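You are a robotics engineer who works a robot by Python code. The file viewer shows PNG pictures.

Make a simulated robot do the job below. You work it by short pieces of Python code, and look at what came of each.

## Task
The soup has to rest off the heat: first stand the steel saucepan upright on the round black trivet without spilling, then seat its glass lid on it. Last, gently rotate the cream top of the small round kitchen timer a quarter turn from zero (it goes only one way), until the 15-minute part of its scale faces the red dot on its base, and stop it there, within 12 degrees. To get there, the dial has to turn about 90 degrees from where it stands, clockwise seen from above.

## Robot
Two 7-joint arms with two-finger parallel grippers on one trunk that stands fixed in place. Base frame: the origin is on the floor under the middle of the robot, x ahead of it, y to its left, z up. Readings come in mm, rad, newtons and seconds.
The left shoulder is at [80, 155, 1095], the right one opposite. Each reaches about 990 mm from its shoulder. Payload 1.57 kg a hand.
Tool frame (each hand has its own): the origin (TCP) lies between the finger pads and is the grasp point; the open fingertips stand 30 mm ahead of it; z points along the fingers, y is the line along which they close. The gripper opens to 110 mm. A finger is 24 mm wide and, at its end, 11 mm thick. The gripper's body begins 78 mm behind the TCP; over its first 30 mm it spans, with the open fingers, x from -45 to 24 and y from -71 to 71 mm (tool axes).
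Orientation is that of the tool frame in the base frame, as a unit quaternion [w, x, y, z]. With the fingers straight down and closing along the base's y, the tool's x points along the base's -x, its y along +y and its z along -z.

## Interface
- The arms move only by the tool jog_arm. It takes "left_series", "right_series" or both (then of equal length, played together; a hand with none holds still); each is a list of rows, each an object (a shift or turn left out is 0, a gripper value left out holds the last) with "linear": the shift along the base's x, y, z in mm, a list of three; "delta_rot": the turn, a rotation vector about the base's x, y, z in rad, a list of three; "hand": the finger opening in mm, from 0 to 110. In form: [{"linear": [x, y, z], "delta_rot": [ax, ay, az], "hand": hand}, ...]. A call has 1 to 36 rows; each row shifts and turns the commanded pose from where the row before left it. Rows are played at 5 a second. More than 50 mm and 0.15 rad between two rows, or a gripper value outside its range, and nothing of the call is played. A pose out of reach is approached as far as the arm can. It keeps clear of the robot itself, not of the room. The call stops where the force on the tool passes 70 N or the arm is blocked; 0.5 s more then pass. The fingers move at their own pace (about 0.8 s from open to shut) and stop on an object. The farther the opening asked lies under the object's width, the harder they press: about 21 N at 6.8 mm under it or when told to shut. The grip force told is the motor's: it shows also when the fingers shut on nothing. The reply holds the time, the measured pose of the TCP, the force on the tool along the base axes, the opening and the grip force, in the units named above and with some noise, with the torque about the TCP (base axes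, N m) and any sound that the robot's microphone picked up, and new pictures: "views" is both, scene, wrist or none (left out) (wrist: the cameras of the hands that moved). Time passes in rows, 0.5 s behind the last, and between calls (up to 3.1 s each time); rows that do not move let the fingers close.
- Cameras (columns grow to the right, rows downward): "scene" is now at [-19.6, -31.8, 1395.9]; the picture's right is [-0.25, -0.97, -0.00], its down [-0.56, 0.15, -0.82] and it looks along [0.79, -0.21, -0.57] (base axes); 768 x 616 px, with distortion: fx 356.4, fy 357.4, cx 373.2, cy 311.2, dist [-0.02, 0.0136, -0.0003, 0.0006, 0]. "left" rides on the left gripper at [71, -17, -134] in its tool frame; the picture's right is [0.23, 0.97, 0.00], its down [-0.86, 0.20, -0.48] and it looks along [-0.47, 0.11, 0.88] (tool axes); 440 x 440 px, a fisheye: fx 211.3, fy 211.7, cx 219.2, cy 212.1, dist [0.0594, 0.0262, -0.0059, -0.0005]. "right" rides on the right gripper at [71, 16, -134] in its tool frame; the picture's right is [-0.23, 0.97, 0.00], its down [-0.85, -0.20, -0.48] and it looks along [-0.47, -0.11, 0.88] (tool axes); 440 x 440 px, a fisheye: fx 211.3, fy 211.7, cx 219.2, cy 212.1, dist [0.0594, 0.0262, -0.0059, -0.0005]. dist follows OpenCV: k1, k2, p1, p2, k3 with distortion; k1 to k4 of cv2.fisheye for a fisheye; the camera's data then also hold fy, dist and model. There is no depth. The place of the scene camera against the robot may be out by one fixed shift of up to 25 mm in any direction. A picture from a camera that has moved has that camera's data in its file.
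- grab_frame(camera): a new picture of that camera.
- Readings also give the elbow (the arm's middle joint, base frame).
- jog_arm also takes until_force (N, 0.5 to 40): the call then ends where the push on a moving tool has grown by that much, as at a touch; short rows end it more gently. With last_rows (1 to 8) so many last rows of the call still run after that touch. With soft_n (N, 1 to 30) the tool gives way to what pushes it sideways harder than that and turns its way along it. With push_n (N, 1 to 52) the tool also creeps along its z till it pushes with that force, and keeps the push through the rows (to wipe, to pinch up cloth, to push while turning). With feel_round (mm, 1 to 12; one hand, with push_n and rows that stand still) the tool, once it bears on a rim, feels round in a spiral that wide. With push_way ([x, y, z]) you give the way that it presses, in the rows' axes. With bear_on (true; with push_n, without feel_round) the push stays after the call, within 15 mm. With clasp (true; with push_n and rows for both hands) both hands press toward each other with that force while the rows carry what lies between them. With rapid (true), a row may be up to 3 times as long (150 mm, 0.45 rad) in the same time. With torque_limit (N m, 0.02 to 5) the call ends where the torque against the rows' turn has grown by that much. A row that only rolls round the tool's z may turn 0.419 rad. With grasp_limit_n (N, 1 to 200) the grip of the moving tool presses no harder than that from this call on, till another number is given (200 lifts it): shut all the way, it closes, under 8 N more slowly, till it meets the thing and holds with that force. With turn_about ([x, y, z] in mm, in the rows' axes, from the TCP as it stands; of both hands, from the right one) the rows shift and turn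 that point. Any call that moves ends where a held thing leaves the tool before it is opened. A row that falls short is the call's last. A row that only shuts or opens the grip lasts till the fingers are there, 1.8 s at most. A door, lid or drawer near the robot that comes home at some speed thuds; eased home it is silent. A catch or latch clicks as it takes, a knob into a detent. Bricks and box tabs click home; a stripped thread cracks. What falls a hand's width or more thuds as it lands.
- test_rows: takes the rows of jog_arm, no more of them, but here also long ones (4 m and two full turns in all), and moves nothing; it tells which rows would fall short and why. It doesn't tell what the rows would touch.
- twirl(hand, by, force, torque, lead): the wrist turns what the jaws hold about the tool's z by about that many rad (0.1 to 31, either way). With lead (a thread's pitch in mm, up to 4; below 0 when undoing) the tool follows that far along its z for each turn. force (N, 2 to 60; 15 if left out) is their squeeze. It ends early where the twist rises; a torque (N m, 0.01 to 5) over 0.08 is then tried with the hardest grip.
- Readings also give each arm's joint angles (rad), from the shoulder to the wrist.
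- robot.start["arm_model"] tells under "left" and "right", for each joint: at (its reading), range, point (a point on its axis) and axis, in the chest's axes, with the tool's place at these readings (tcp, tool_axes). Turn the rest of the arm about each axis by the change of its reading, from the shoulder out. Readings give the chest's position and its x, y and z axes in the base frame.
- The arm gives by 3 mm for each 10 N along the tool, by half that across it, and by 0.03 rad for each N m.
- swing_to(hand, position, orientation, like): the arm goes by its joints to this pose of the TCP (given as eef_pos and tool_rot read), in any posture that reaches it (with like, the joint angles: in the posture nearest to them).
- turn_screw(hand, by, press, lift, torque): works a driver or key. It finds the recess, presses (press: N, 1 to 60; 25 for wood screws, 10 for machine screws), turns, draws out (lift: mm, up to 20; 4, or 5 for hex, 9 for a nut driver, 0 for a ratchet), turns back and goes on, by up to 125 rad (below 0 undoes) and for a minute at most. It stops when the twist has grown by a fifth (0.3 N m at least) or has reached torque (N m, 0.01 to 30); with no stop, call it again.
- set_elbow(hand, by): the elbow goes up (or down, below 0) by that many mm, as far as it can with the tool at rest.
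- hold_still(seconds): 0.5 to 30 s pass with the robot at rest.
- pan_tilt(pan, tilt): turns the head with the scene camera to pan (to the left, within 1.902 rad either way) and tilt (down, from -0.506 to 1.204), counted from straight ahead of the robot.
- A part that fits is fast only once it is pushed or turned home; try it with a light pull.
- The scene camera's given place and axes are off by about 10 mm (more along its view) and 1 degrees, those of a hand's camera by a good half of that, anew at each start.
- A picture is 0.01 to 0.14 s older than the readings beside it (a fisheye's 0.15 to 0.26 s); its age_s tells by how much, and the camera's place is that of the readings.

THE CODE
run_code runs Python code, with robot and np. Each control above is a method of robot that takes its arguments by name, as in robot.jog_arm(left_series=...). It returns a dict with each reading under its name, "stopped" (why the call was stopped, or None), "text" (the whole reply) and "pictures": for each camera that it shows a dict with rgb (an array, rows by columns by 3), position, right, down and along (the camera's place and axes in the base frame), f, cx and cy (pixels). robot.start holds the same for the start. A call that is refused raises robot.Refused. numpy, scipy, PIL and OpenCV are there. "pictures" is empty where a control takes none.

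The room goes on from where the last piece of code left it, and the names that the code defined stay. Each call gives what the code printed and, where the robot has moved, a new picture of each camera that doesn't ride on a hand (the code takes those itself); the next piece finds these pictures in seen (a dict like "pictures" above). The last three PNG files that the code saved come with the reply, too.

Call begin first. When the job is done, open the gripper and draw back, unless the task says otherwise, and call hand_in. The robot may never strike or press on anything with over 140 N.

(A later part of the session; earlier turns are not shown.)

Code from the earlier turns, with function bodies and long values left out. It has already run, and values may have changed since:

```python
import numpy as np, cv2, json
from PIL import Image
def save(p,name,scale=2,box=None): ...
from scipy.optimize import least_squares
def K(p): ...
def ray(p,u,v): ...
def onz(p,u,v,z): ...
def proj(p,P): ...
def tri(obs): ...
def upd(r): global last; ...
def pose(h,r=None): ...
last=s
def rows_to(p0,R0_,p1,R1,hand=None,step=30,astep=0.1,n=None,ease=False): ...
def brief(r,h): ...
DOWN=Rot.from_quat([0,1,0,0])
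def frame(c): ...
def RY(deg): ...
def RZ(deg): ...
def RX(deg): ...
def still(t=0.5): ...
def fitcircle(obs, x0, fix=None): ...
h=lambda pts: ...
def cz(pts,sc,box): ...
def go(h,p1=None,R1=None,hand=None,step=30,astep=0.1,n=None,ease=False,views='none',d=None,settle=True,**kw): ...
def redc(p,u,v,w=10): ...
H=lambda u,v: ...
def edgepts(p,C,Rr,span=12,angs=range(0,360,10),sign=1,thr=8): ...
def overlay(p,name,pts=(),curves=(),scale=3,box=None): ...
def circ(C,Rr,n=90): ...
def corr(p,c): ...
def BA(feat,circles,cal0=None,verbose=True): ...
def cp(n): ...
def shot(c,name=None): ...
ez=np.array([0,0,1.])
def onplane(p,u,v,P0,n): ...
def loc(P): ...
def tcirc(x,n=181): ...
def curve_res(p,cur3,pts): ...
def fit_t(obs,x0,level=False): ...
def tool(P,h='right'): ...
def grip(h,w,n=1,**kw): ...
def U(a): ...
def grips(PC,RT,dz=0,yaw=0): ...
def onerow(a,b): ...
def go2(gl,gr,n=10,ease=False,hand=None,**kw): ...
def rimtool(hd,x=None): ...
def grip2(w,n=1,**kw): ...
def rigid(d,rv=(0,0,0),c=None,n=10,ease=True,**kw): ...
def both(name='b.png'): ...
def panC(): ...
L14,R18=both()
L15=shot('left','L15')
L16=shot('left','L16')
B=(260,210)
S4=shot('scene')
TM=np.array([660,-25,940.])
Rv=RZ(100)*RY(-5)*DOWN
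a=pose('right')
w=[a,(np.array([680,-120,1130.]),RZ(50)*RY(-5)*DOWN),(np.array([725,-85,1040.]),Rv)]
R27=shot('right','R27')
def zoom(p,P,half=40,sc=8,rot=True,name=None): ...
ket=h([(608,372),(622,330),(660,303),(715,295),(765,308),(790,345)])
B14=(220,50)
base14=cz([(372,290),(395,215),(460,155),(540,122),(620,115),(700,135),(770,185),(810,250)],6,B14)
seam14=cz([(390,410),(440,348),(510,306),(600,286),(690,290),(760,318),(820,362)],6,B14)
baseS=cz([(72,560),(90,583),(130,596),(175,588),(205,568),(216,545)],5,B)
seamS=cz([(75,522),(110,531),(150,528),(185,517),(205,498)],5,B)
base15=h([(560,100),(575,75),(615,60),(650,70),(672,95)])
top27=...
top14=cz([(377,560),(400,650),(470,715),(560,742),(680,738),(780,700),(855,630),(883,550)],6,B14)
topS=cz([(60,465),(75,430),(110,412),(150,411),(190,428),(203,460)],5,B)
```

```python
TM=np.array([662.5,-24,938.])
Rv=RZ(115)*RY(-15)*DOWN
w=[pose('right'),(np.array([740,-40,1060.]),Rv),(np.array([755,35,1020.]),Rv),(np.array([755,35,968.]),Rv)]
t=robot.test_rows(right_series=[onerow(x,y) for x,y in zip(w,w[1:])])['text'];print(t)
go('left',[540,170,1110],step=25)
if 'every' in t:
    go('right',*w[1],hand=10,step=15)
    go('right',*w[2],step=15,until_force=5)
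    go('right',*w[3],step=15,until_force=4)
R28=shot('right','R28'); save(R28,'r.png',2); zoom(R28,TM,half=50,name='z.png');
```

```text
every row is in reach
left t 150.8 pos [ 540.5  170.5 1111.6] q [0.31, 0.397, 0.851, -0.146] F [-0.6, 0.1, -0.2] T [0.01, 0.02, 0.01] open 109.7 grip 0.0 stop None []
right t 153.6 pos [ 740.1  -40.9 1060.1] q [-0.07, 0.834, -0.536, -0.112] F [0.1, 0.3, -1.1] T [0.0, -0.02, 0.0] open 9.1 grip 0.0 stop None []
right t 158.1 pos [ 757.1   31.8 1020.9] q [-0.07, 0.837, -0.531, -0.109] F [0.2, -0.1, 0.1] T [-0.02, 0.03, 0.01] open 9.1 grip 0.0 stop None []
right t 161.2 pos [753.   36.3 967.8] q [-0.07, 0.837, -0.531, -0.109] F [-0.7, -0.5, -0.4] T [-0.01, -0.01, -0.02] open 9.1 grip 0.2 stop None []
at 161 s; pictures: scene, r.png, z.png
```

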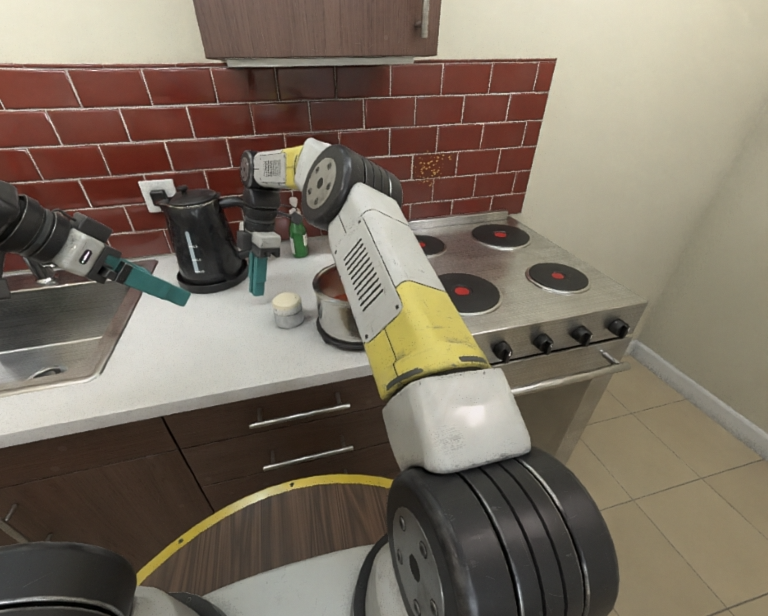

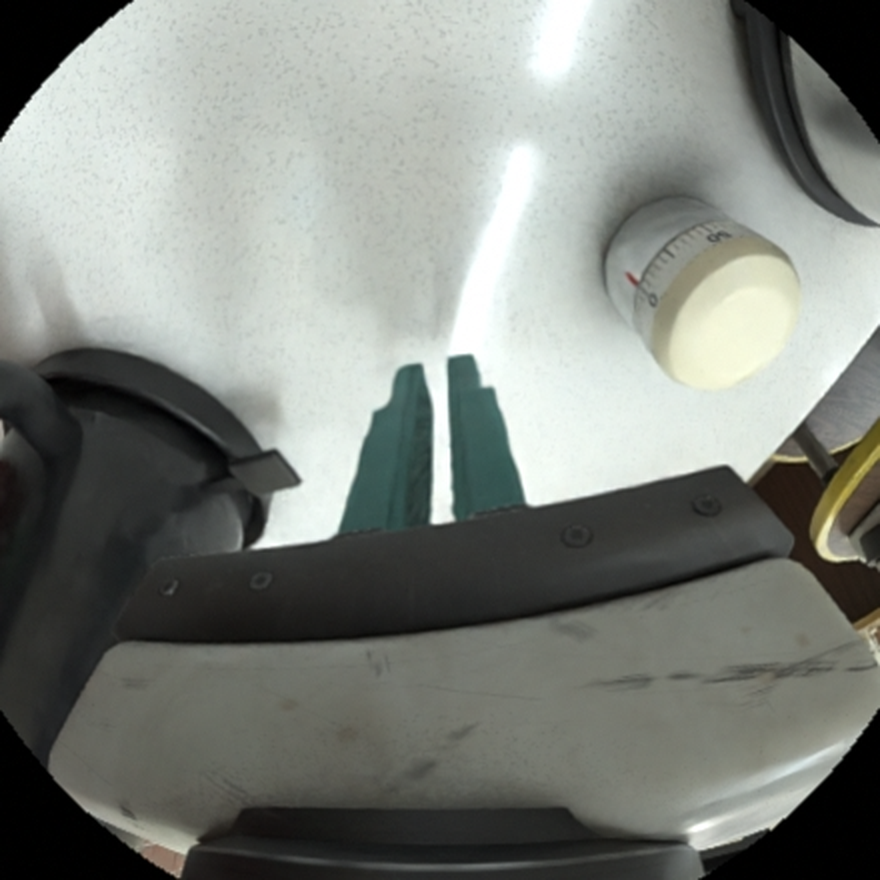

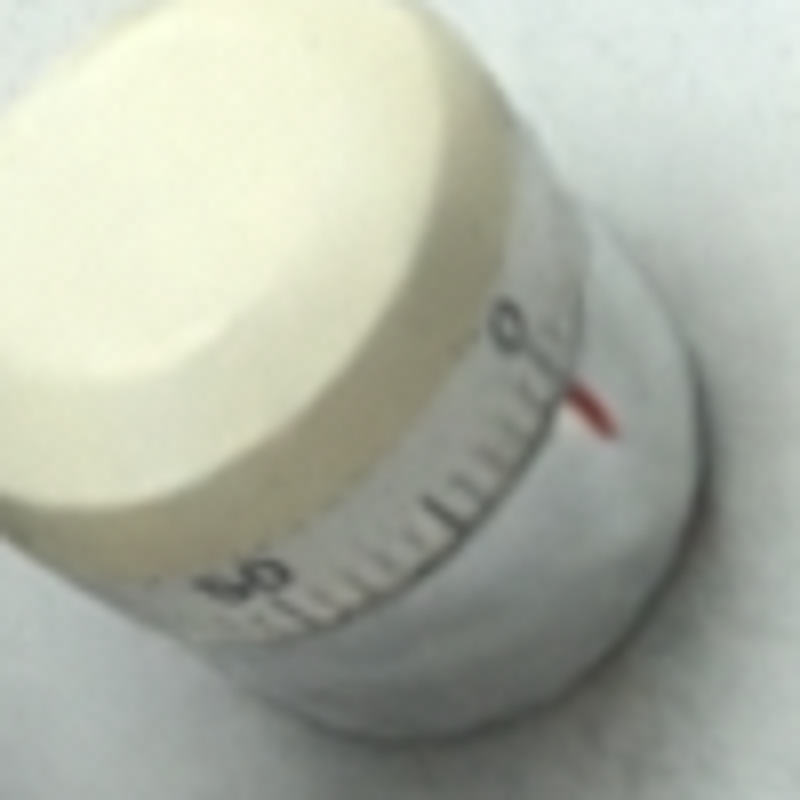

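```python
c=proj(R28,TM)[0]; 
def unz(pts,c,half=50,sc=8): return [((2*half*sc-1-u+0.5)/sc-0.5+int(c[0])-half,(2*half*sc-1-v+0.5)/sc-0.5+int(c[1])-half) for u,v in pts]
seam28=unz([(190,638),(270,646),(340,622),(410,580),(480,520),(535,440),(572,360),(587,280)],c)
base28=unz([(290,715),(360,742),(440,740),(530,708),(610,650),(680,560),(712,470),(700,380)],c)
b_,e=fit_t([(L14,base14),(S4,baseS),(L15,base15),(R28,base28)],[660,-25,909,33,0,0],True);print('base',b_,e)
s_,e=fit_t([(L14,seam14),(S4,seamS),(R28,seam28)],[660,-25,935,33,0,0],True);print('seam',s_,e)
def unwrap(p,C,Rr,a0,a1,z0=905,z1=972,ppd=8,ppm=9):
    A=np.radians(np.arange(a0,a1,1/ppd)); Z=np.arange(z1,z0,-1/ppm)
    AA,ZZ=np.meshgrid(A,Z); P=np.stack([C[0]+Rr*np.cos(AA),C[1]+Rr*np.sin(AA),ZZ],-1).reshape(-1,3)
    uv=proj(p,P).reshape(*AA.shape,2).astype(np.float32)
    im=cv2.remap(p['rgb'],uv[...,0],uv[...,1],cv2.INTER_CUBIC)
    for a in range(int(np.ceil(a0/10)*10),int(a1),10):
        x=int((a-a0)*ppd); cv2.line(im,(x,im.shape[0]-14),(x,im.shape[0]),(0,0,255),1); cv2.putText(im,str(a),(x-12,im.shape[0]-18),0,0.5,(0,0,255),1)
    for z in range(910,int(z1),10):
        y=int((z1-z)*ppm); cv2.putText(im,'-'+str(z),(0,y+4),0,0.45,(0,0,255),1)
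    return im
Image.fromarray(unwrap(R28,s_,s_[3],-80,50)).save('u.png')
Image.fromarray(unwrap(L14,s_,s_[3],95,225)).save('u2.png')
```

```text
base [657.5 -24.  914.3  30.5  -0.   -0. ] 0.8911243016223434
seam [657.3 -24.5 946.4  30.2  -0.   -0. ] 0.6736907563620074
at 161 s; pictures: u.png, u2.png
```

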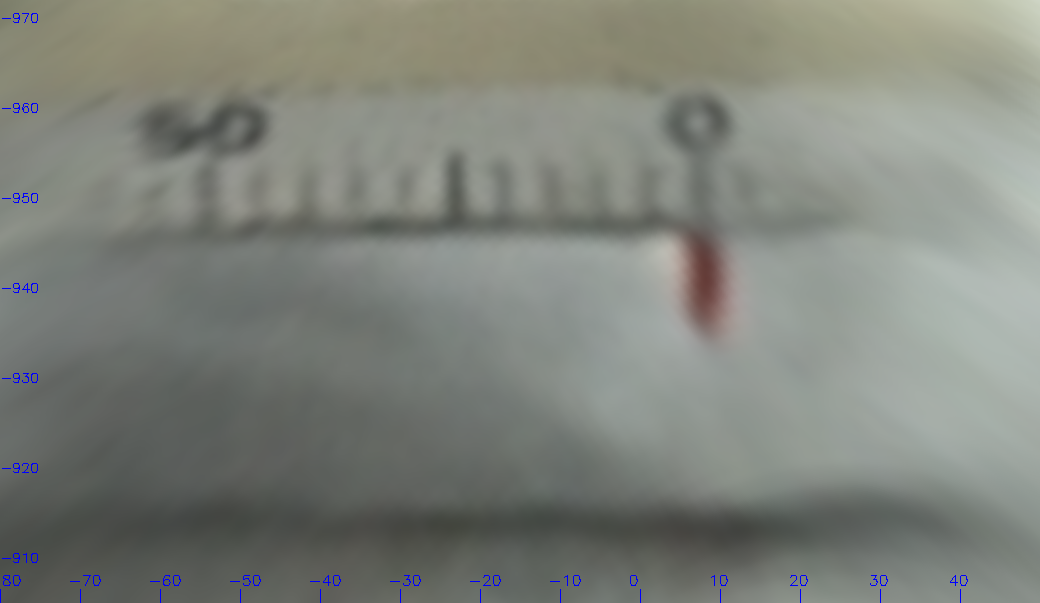

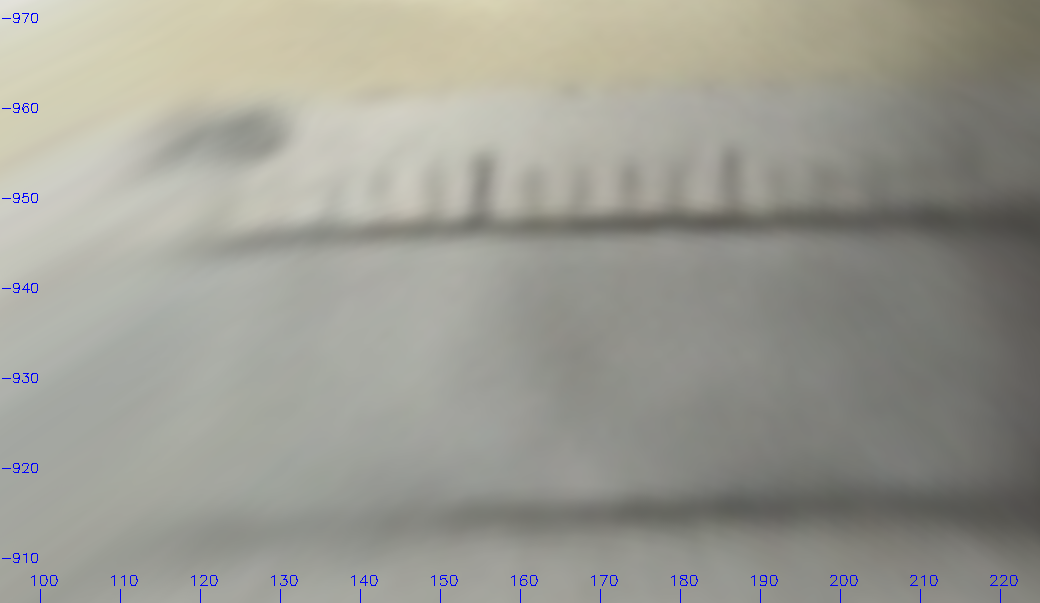

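```python
PV=pose('right')
TM=np.array([658.5,-24.3,946.])
go('right',[750,25,1040],step=15)
go('right',[TM[0],TM[1],1065],RZ(113)*DOWN,step=15)
print(last['right_joint angles'],last['right_elbow'])
go('left',[690,150,1080],RZ(-95)*RY(-42)*DOWN,hand=0,step=20)
go('left',[738,85,990],step=15,until_force=5)
R29=shot('right','R29'); L22=shot('left','L22')
overlay(L22,'l.png',curves=[circ(TM,30.3),circ([*TM[:2],914],30.3)],scale=2)
go('right',[TM[0],TM[1],1018],RZ(113)*DOWN,step=10,until_force=3)
r=go('right',[TM[0],TM[1],998],RZ(113)*DOWN,n=20,until_force=2); brief(r,'right')
L23=shot('left'); zoom(L23,TM+ez*10,half=45,name='z.png');
```

```text
right t 163.3 pos [ 750.5   26.6 1039.8] q [-0.07, 0.837, -0.531, -0.109] F [0.0, 0.5, -0.2] T [-0.02, 0.0, -0.04] open 9.1 grip 0.0 stop None []
right t 165.9 pos [ 656.8  -25.5 1066.9] q [-0.003, 0.833, -0.553, -0.005] F [-0.6, 0.2, 0.7] T [0.01, 0.03, 0.01] open 9.1 grip 0.0 stop None []
[-0.045, 0.651, 0.367, 1.347, -0.38, 1.253, -1.487] [345.7, -173.6, 1383.9]
left t 168.6 pos [ 687.9  152.7 1081.1] q [0.245, 0.687, 0.631, -0.264] F [0.3, 0.5, 0.1] T [-0.02, 0.03, 0.0] open 0.1 grip 16.1 stop None []
left t 174.7 pos [738.5  83.2 990.4] q [0.245, 0.687, 0.631, -0.264] F [0.0, 0.1, 0.4] T [0.01, -0.01, -0.03] open 0.1 grip 16.6 stop None []
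right t 177.6 pos [ 659.9  -21.4 1014.8] q [0.001, 0.833, -0.553, 0.0] F [0.6, 0.0, 0.1] T [0.02, 0.01, -0.02] open 9.1 grip 0.0 stop None []
right t 182.4 pos [ 657.3  -25.4 1002.7] q [0.003, 0.835, -0.551, 0.002] F [0.6, 0.6, 2.3] T [0.04, 0.04, -0.02] open 9.1 grip 0.1 stop None []
right t 181.9 pos [ 657.3  -25.4 1002.7] q [0.002, 0.835, -0.551, 0.003] F [0.6, 0.3, 1.3] T [-0.02, 0.02, -0.02] open 9.1 grip 0.0 stop None []
at 182 s; pictures: scene, l.png, z.png
```

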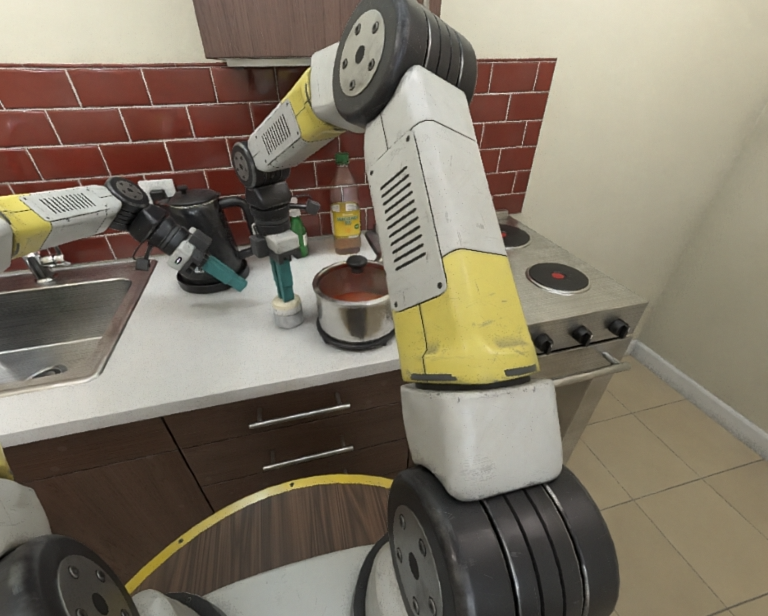

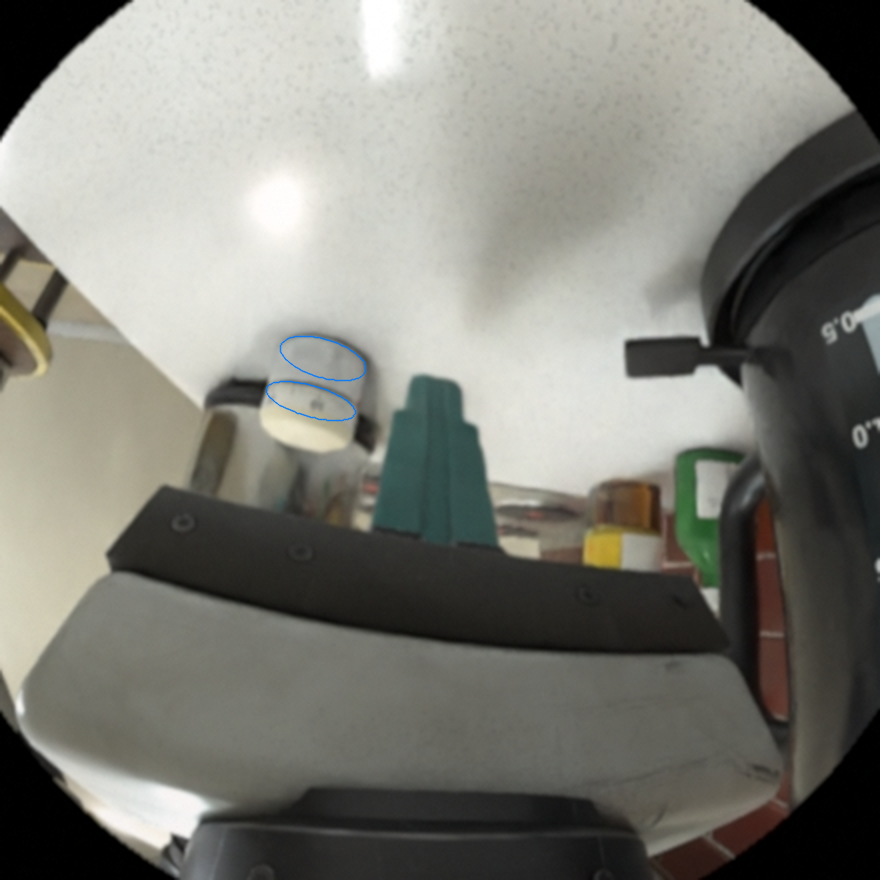

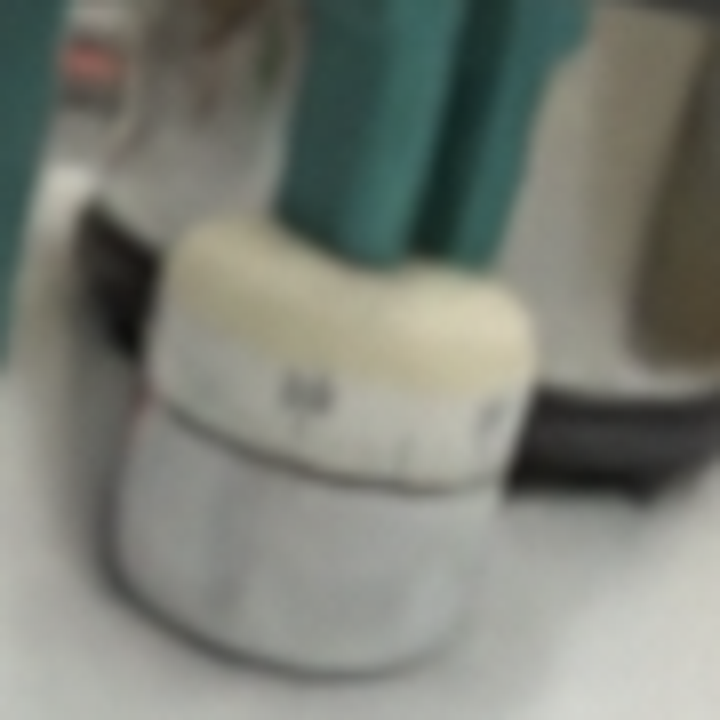

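```python
go('right',[TM[0],TM[1],1020],RZ(113)*DOWN,step=8)
grip('right',82)
go('right',[TM[0],TM[1],980],RZ(113)*DOWN,step=8,until_force=3)
R30=shot('right','R30'); L24=shot('left')
p,Rr=pose('right')
overlay(R30,'r.png',curves=[circ([p[0],p[1],946],30.3),circ([p[0],p[1],966],30.3)],scale=4,box=(120,100,320,280))
zoom(L24,TM+ez*10,half=45,name='z.png')
overlay(R29,'r2.png',curves=[circ([TM[0],TM[1],914],30.3),circ([TM[0],TM[1],966],30.3)],scale=6,box=(160,100,270,210));
```

```text
right t 183.8 pos [ 658.2  -24.3 1018.4] q [-0.002, 0.835, -0.551, -0.001] F [0.1, -0.1, -0.2] T [0.0, -0.01, 0.0] open 9.1 grip 0.0 stop None []
right t 185.3 pos [ 659.5  -24.3 1019.4] q [0.001, 0.835, -0.551, 0.0] F [-0.7, 0.1, -0.7] T [0.03, 0.02, -0.05] open 82.2 grip 0.1 stop None []
right t 187.9 pos [657.6 -23.5 979.9] q [0.001, 0.835, -0.551, 0.0] F [0.7, -0.3, 0.1] T [0.0, 0.02, 0.0] open 82.2 grip 0.2 stop None []
at 188 s; pictures: scene, r.png, z.png, r2.png
```

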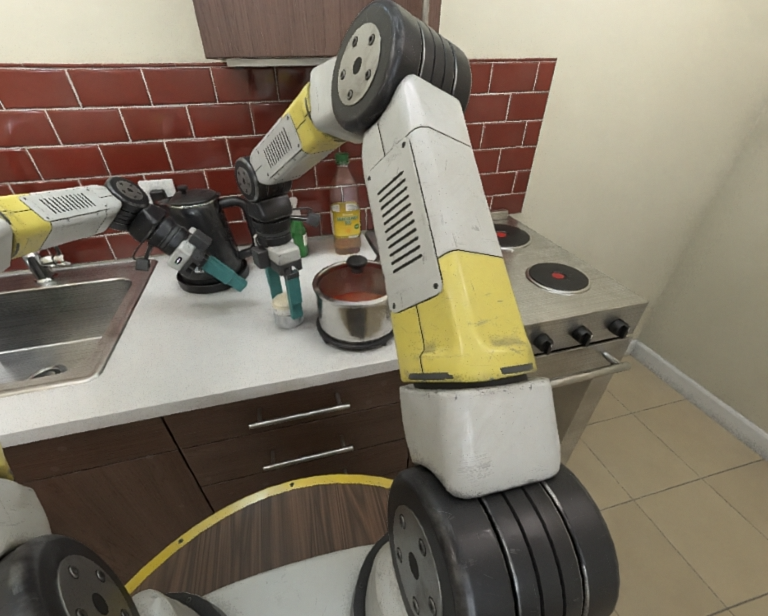

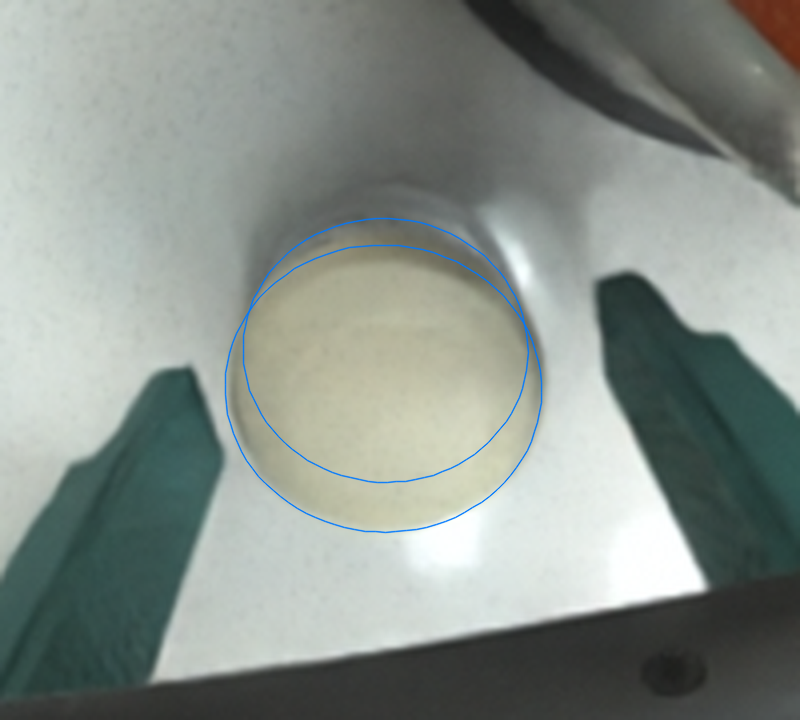

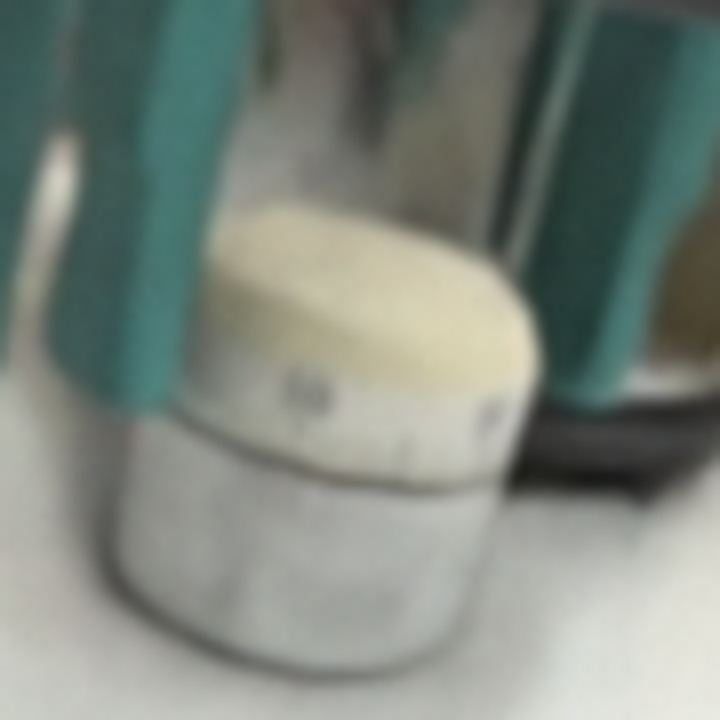

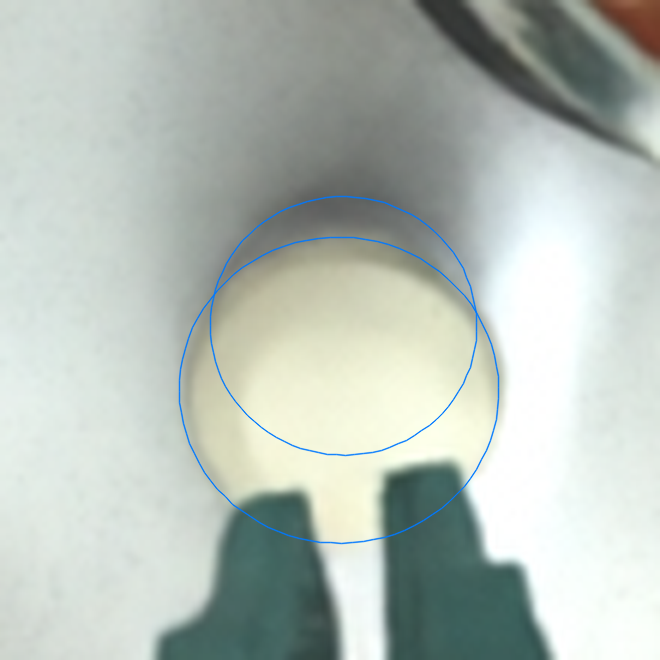

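```python
def yaw(hd='right'):
    y=pose(hd)[1].apply([0,1,0]); return (np.degrees(np.arctan2(y[1],y[0]))-90+180)%360-180
grip('right',68)
grip('right',0,4,grasp_limit_n=15)
y0=yaw(); print('yaw0',y0)
L25=shot('left')
def turn(deg,n,**kw):
    rows=[{'linear':[0,0,0]}]*3+[{'delta_rot':[0,0,float(np.radians(deg)/n)]}]*n
    r=upd(robot.jog_arm(right_series=rows,**kw))
    for l in r['text'].split('\n'):
        if not any(l.startswith(x) for x in('time','left_','right_','chest','head','right joints allow','left joints allow')): print('  !',l)
    brief(r,'right'); brief(still(),'right'); print('turned',y0-yaw())
turn(-30,10,push_n=6,torque_limit=0.4)
L26=shot('left')
Image.fromarray(np.hstack([np.array(zoom(x,TM+ez*5,half=40)) for x in(L25,L26)])).save('z.png')
```

```text
right t 189.2 pos [657.4 -23.1 979.6] q [-0.003, 0.834, -0.551, -0.002] F [-0.3, -0.5, -0.8] T [0.02, -0.02, 0.01] open 68.0 grip 0.2 stop None []
right t 191.1 pos [657.3 -23.9 978.3] q [-0.005, 0.834, -0.551, 0.001] F [0.0, 1.1, 2.4] T [0.02, -0.02, -0.04] open 61.1 grip 13.3 stop None []
yaw0 113.09575608645036
right t 194.1 pos [658.3 -25.1 978.5] q [0.004, -0.663, 0.749, -0.002] F [2.3, 0.3, 5.9] T [-0.07, -0.23, 0.02] open 61.1 grip 13.4 stop None []
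right t 194.6 pos [658.3 -25.1 978.5] q [0.004, -0.662, 0.749, -0.002] F [1.2, -0.5, 5.4] T [-0.06, -0.19, 0.02] open 61.1 grip 13.6 stop None []
turned 30.15315020283265
at 195 s; pictures: scene, z.png
```

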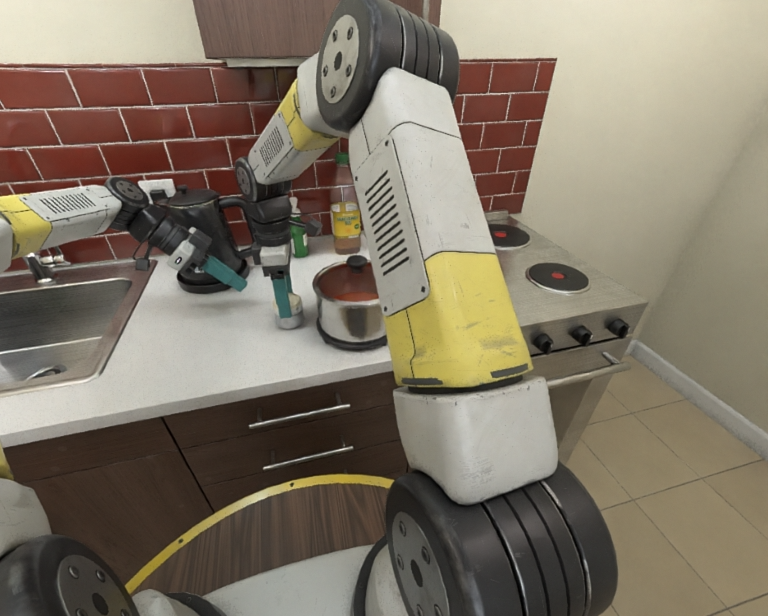

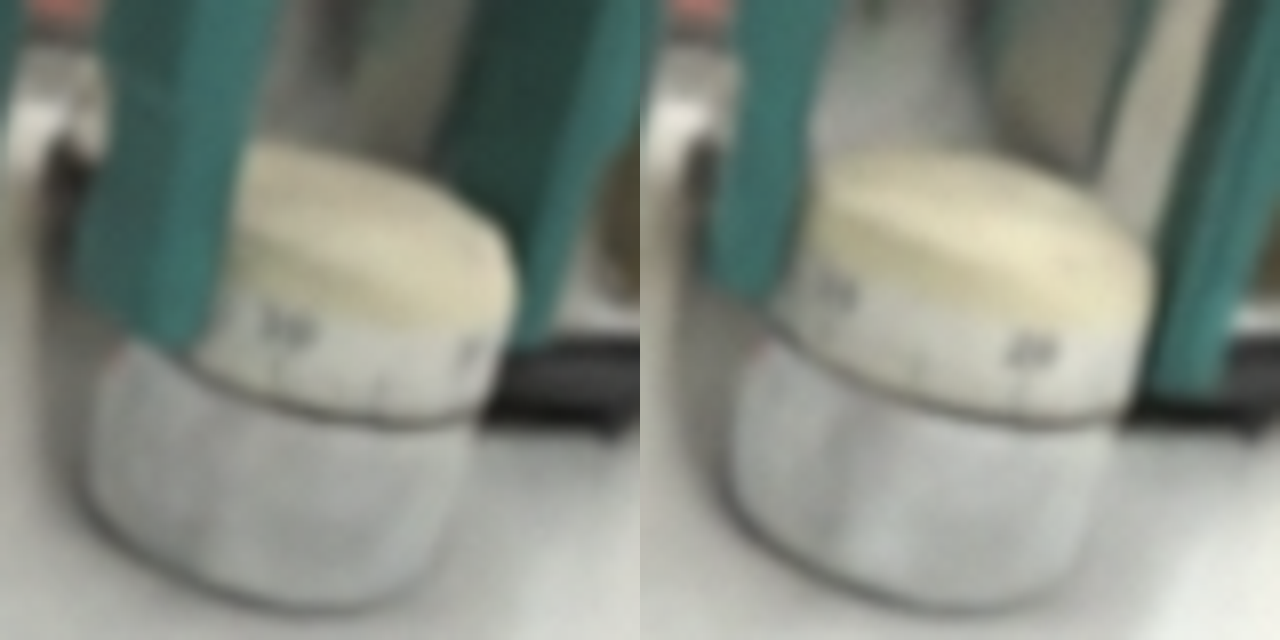

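```python
turn(-30,10,push_n=6,torque_limit=0.4)
L27=shot('left')
turn(-(90.5-(y0-yaw())),10,push_n=6,torque_limit=0.4)
L28=shot('left')
Image.fromarray(np.hstack([np.array(zoom(x,TM+ez*5,half=40)) for x in(L27,L28)])).save('z.png')
```

```text
right t 197.6 pos [658.2 -25.5 978.6] q [0.002, -0.445, 0.895, -0.005] F [0.9, -1.6, 4.8] T [0.0, 0.06, 0.03] open 61.1 grip 14.0 stop None []
right t 198.1 pos [658.2 -25.5 978.5] q [0.002, -0.445, 0.895, -0.004] F [1.9, -1.5, 6.4] T [0.01, 0.03, 0.02] open 61.1 grip 13.6 stop None []
turned 60.22201539203306
right t 201.0 pos [657.8 -25.2 979.1] q [0.002, -0.197, 0.98, -0.004] F [1.3, -1.9, 6.2] T [0.0, 0.0, 0.0] open 61.1 grip 13.0 stop None []
right t 201.5 pos [657.8 -25.2 979.1] q [0.002, -0.197, 0.98, -0.004] F [1.0, -1.7, 6.4] T [0.04, 0.07, 0.0] open 61.1 grip 13.5 stop None []
turned 90.36406068828063
at 201 s; pictures: scene, z.png
```

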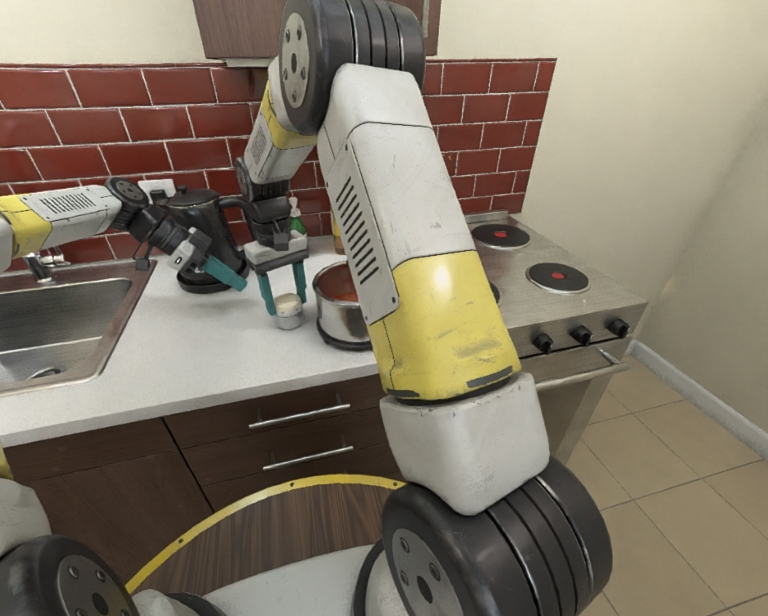

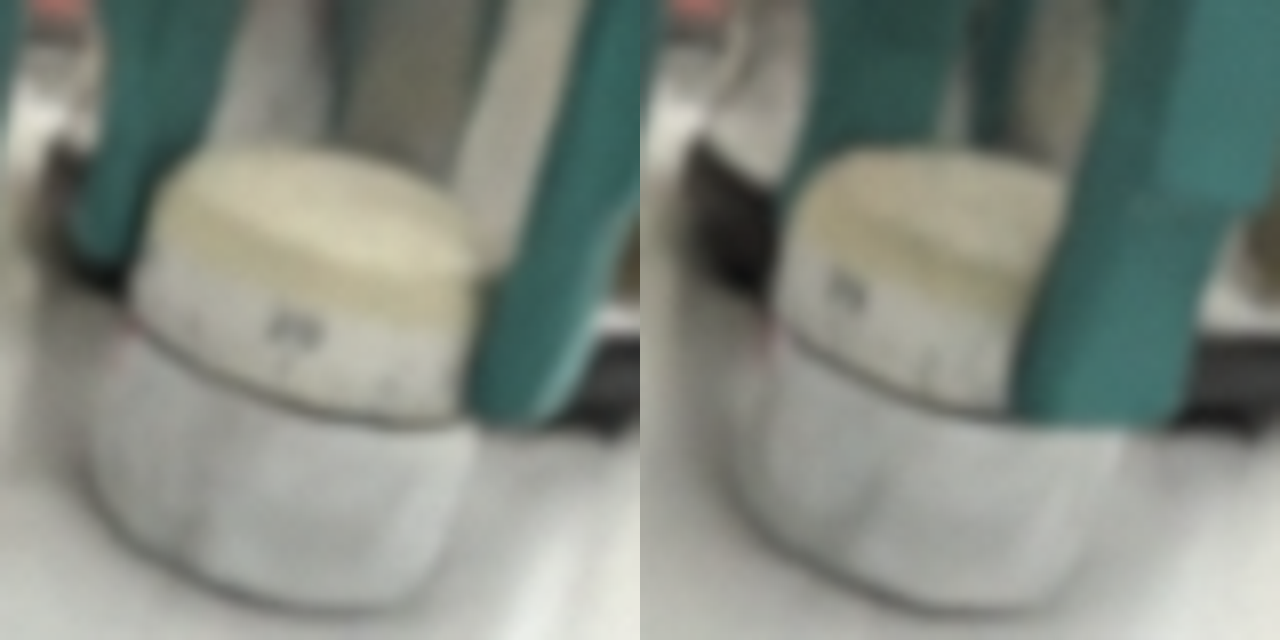

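```python
grip('right',67,2); grip('right',82)
go('right',d=[0,0,85],step=12)
L29=shot('left')
go('left',[690,150,1080],step=20)
go('left',[540,200,1130],RZ(-40)*RY(-25)*DOWN,hand=110,step=25)
go('right',[700,-20,1065],RZ(115)*RY(-8)*DOWN,hand=10,step=20)
go('right',[753,35,1025],PV[1],step=15)
go('right',PV[0],PV[1],step=15,until_force=4)
R31=shot('right','R31'); zoom(R31,TM-ez*5,half=50,name='z.png')
Image.fromarray(np.vstack([unwrap(R28,s_,s_[3],-80,50,925,968),unwrap(R31,s_,s_[3],-80,50,925,968)])).save('u.png')
```

```text
right t 203.6 pos [657.7 -25.5 979.4] q [0.001, -0.197, 0.98, -0.004] F [-0.3, 0.1, -0.5] T [-0.03, 0.01, 0.01] open 67.3 grip 0.1 stop None []
right t 204.9 pos [657.6 -25.4 978.6] q [0.0, -0.198, 0.98, -0.006] F [0.4, 0.4, 0.0] T [0.01, 0.02, -0.03] open 81.9 grip 0.1 stop None []
right t 207.4 pos [ 657.8  -25.7 1062.4] q [0.0, -0.198, 0.98, -0.006] F [-0.4, -0.3, -0.5] T [-0.03, 0.02, 0.02] open 81.9 grip 0.1 stop None []
left t 210.3 pos [ 689.8  151.1 1080.6] q [0.245, 0.687, 0.631, -0.264] F [0.3, -0.3, 0.6] T [-0.03, -0.02, -0.02] open 0.1 grip 16.9 stop None []
left t 213.3 pos [ 541.7  196.9 1127.4] q [0.201, 0.336, 0.917, -0.076] F [0.6, 0.5, -0.1] T [0.0, -0.02, -0.01] open 110.2 grip 0.1 stop None []
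right t 218.2 pos [ 698.8  -18.6 1065. ] q [-0.036, 0.84, -0.538, -0.062] F [0.2, -0.5, -1.0] T [-0.01, 0.0, 0.01] open 9.8 grip 0.1 stop None []
right t 220.5 pos [ 753.7   35.  1021.9] q [-0.071, 0.837, -0.531, -0.111] F [0.2, 0.3, -0.3] T [0.0, 0.01, 0.0] open 9.8 grip 0.1 stop None []
right t 223.5 pos [753.3  34.5 968.8] q [-0.07, 0.838, -0.531, -0.107] F [-0.5, 0.2, 0.3] T [0.0, -0.04, 0.01] open 9.8 grip 0.1 stop None []
at 224 s; pictures: scene, z.png, u.png
```

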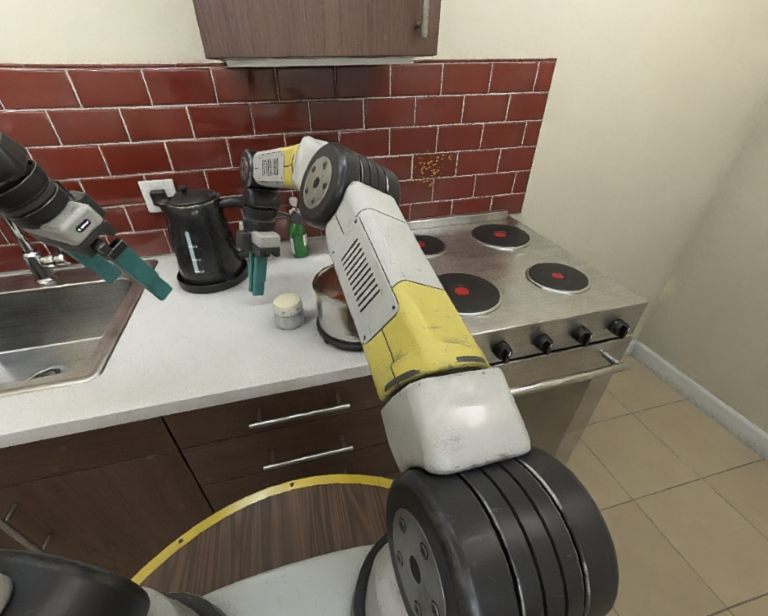

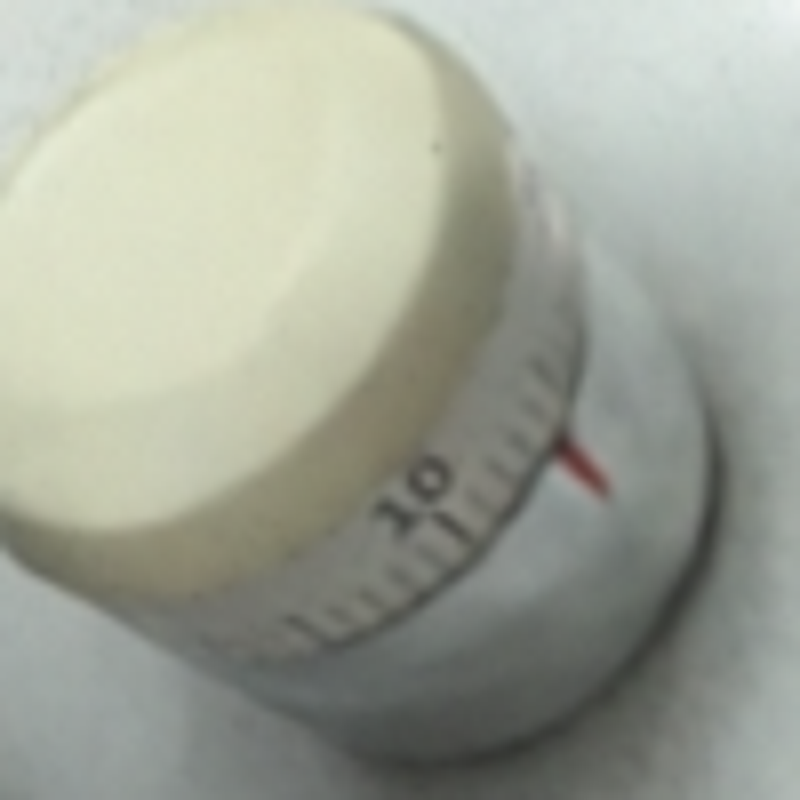

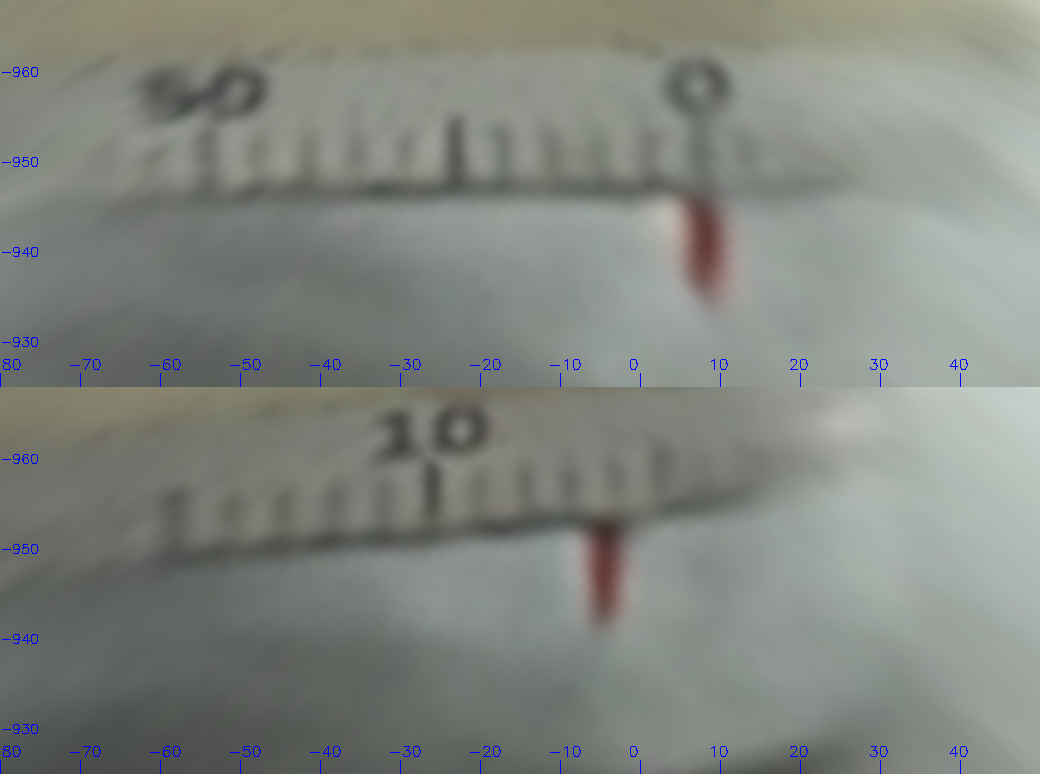

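```python
r=still(20); print([l for l in r['text'].split('\n') if not l.startswith(('left_','right_','chest','head'))])
R32=shot('right','R32')
c=proj(R31,TM-ez*5)[0]
seam31=unz([(250,660),(310,652),(380,622),(450,570),(510,508),(555,440),(580,370),(588,300)],c)
base31=unz([(340,748),(420,768),(500,760),(580,715),(650,645),(700,565),(722,480),(712,410)],c)
def fitxy(obs):
    def res(x):
        out=[]
        for p,pts,z,Rr in obs: out+=curve_res(p,circ([x[0],x[1],z],Rr,181),pts)
        return np.array(out)
    return least_squares(res,[658,-24]).x
c0=fitxy([(R28,seam28,946.4,30.2),(R28,base28,914.3,30.5)]); c1=fitxy([(R31,seam31,946.4,30.2),(R31,base31,914.3,30.5)]); print(c0,c1)
Image.fromarray(np.vstack([unwrap(R28,c0,30.2,-80,50,928,965),unwrap(R31,c1,30.2,-80,50,928,965),unwrap(R32,c1,30.2,-80,50,928,965)])).save('u.png')
```

```text
['time: 243.5']
[657.1 -24.8] [652.7 -26.2]
at 244 s; pictures: scene, u.png
```

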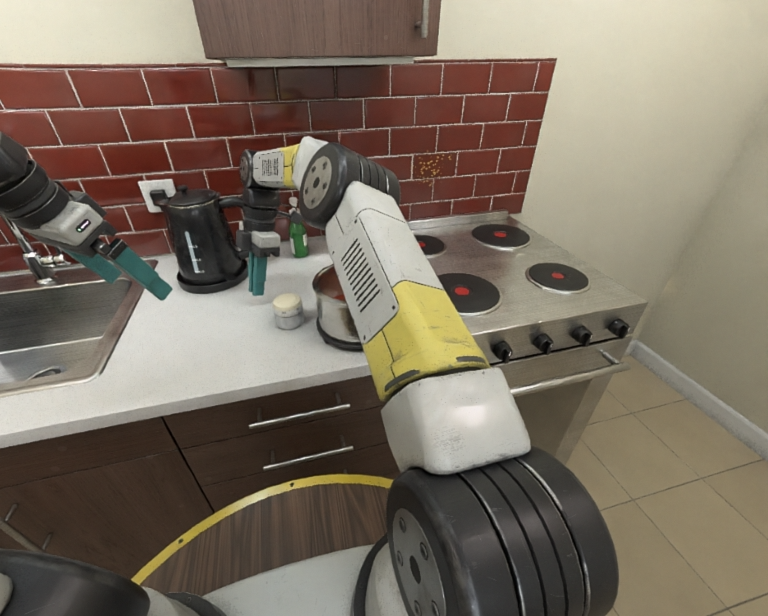

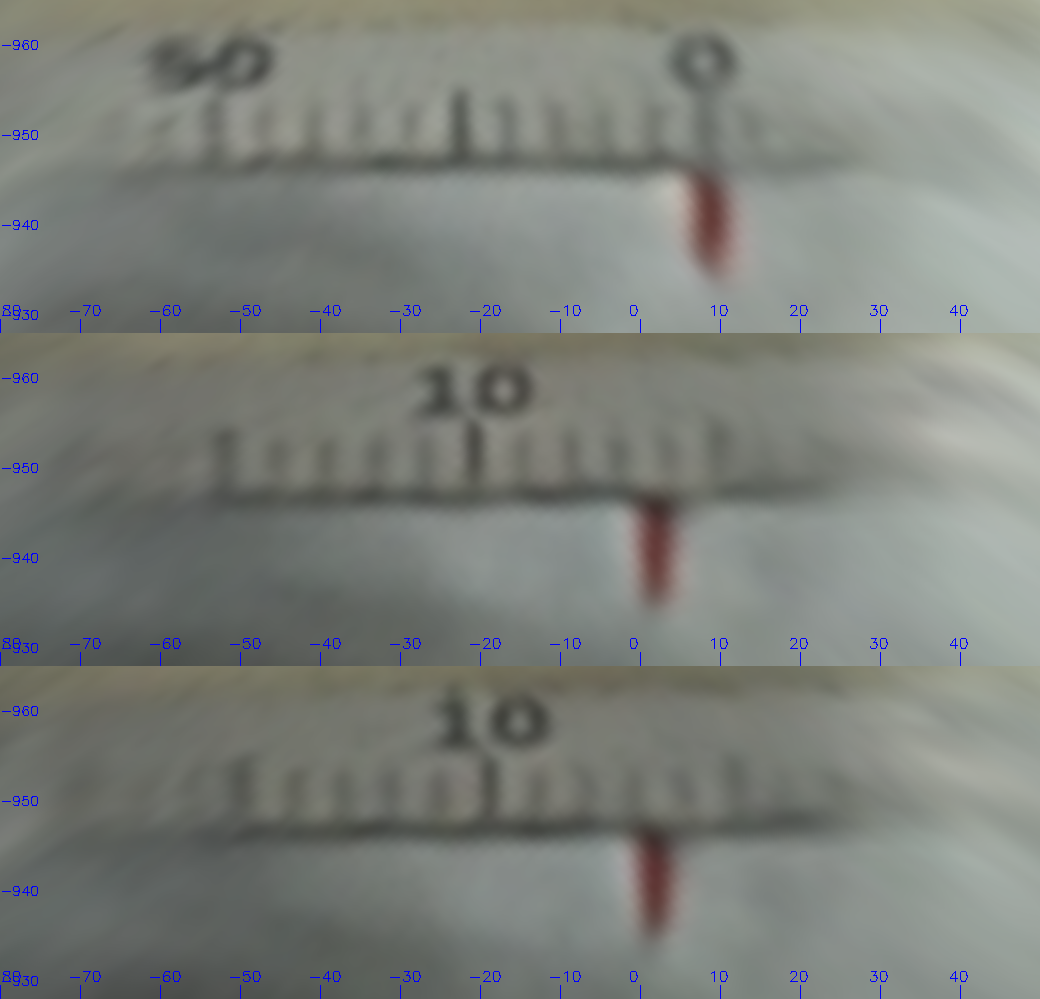

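```python
T2=np.array([654.8,-27.5])
go('right',[750,28,1035],step=20)
go('right',[T2[0],T2[1],1035],RZ(105)*DOWN,hand=82,step=20)
go('right',[T2[0],T2[1],980],RZ(105)*DOWN,step=10,until_force=3)
R33=shot('right'); p,Rr=pose('right')
overlay(R33,'r.png',curves=[circ([p[0],p[1],946],30.3),circ([p[0],p[1],966],30.3)],scale=4,box=(120,100,320,280))
if p[2]<983 and not last['stopped']:
    grip('right',68)
    grip('right',0,4,grasp_limit_n=15)
    y0=yaw()
    turn(-15.5,6,push_n=9,torque_limit=0.4)
    grip('right',67,2); grip('right',82)
    go('right',d=[0,0,60],step=15)
    go('right',[753,35,1030],PV[1],hand=10,step=20)
    go('right',PV[0],PV[1],step=15,until_force=4)
    R34=shot('right','R34'); zoom(R34,TM-ez*5,half=50,name='z.png')
    Image.fromarray(np.vstack([unwrap(R32,c1,30.2,-80,50,928,965),unwrap(R34,c1,30.2,-80,50,928,965)])).save('u.png')
```

```text
right t 245.2 pos [ 748.5   29.9 1036.9] q [-0.07, 0.838, -0.531, -0.107] F [-0.2, 0.3, -0.8] T [0.0, 0.02, 0.0] open 9.8 grip 0.0 stop None []
right t 248.1 pos [ 656.5  -27.2 1036.2] q [0.002, 0.793, -0.61, -0.001] F [-0.3, 0.0, -0.5] T [0.0, -0.03, 0.02] open 82.1 grip 0.0 stop None []
right t 251.2 pos [654.4 -28.4 978. ] q [0.002, 0.793, -0.61, -0.001] F [0.2, 0.2, 0.2] T [-0.04, -0.02, 0.0] open 82.1 grip 0.0 stop None []
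right t 252.7 pos [653.5 -29.5 978.6] q [0.002, 0.792, -0.61, 0.002] F [0.0, 0.2, -1.7] T [-0.01, 0.0, 0.03] open 67.8 grip 0.0 stop None []
right t 255.0 pos [653.8 -29.6 978.5] q [0.0, 0.794, -0.608, 0.001] F [-0.2, -0.2, -1.3] T [0.01, 0.03, 0.03] open 61.2 grip 11.2 stop None []
right t 257.1 pos [653.7 -29.1 978.5] q [0.001, -0.707, 0.707, 0.0] F [-2.2, -1.3, 11.1] T [-0.03, 0.05, 0.02] open 61.2 grip 11.7 stop None []
right t 257.6 pos [653.8 -29.1 978.5] q [0.0, -0.706, 0.708, 0.002] F [-2.0, -1.0, 9.2] T [-0.03, 0.05, 0.05] open 61.2 grip 11.4 stop None []
turned 15.27623467515673
right t 259.5 pos [653.6 -29.5 978.8] q [-0.001, -0.706, 0.708, 0.002] F [-0.6, 1.0, -0.1] T [0.02, -0.01, 0.0] open 67.1 grip 0.0 stop None []
right t 260.9 pos [655.1 -28.4 978.6] q [-0.001, -0.706, 0.708, 0.002] F [0.0, 0.4, -0.1] T [-0.01, -0.01, -0.01] open 82.4 grip 0.2 stop None []
right t 263.3 pos [ 654.3  -27.  1033. ] q [-0.001, -0.706, 0.708, 0.002] F [-0.8, -0.2, -0.6] T [0.01, -0.01, -0.02] open 82.4 grip 0.1 stop None []
right t 266.1 pos [ 753.7   33.8 1031.3] q [-0.071, 0.837, -0.532, -0.109] F [0.3, 0.4, -0.3] T [-0.02, 0.01, -0.04] open 11.9 grip 0.1 stop None []
right t 269.6 pos [753.7  36.  968.1] q [-0.071, 0.835, -0.536, -0.106] F [-0.5, 0.4, -0.1] T [-0.01, 0.01, 0.0] open 10.1 grip 0.0 stop None []
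at 270 s; pictures: scene, r.png, z.png, u.png
```

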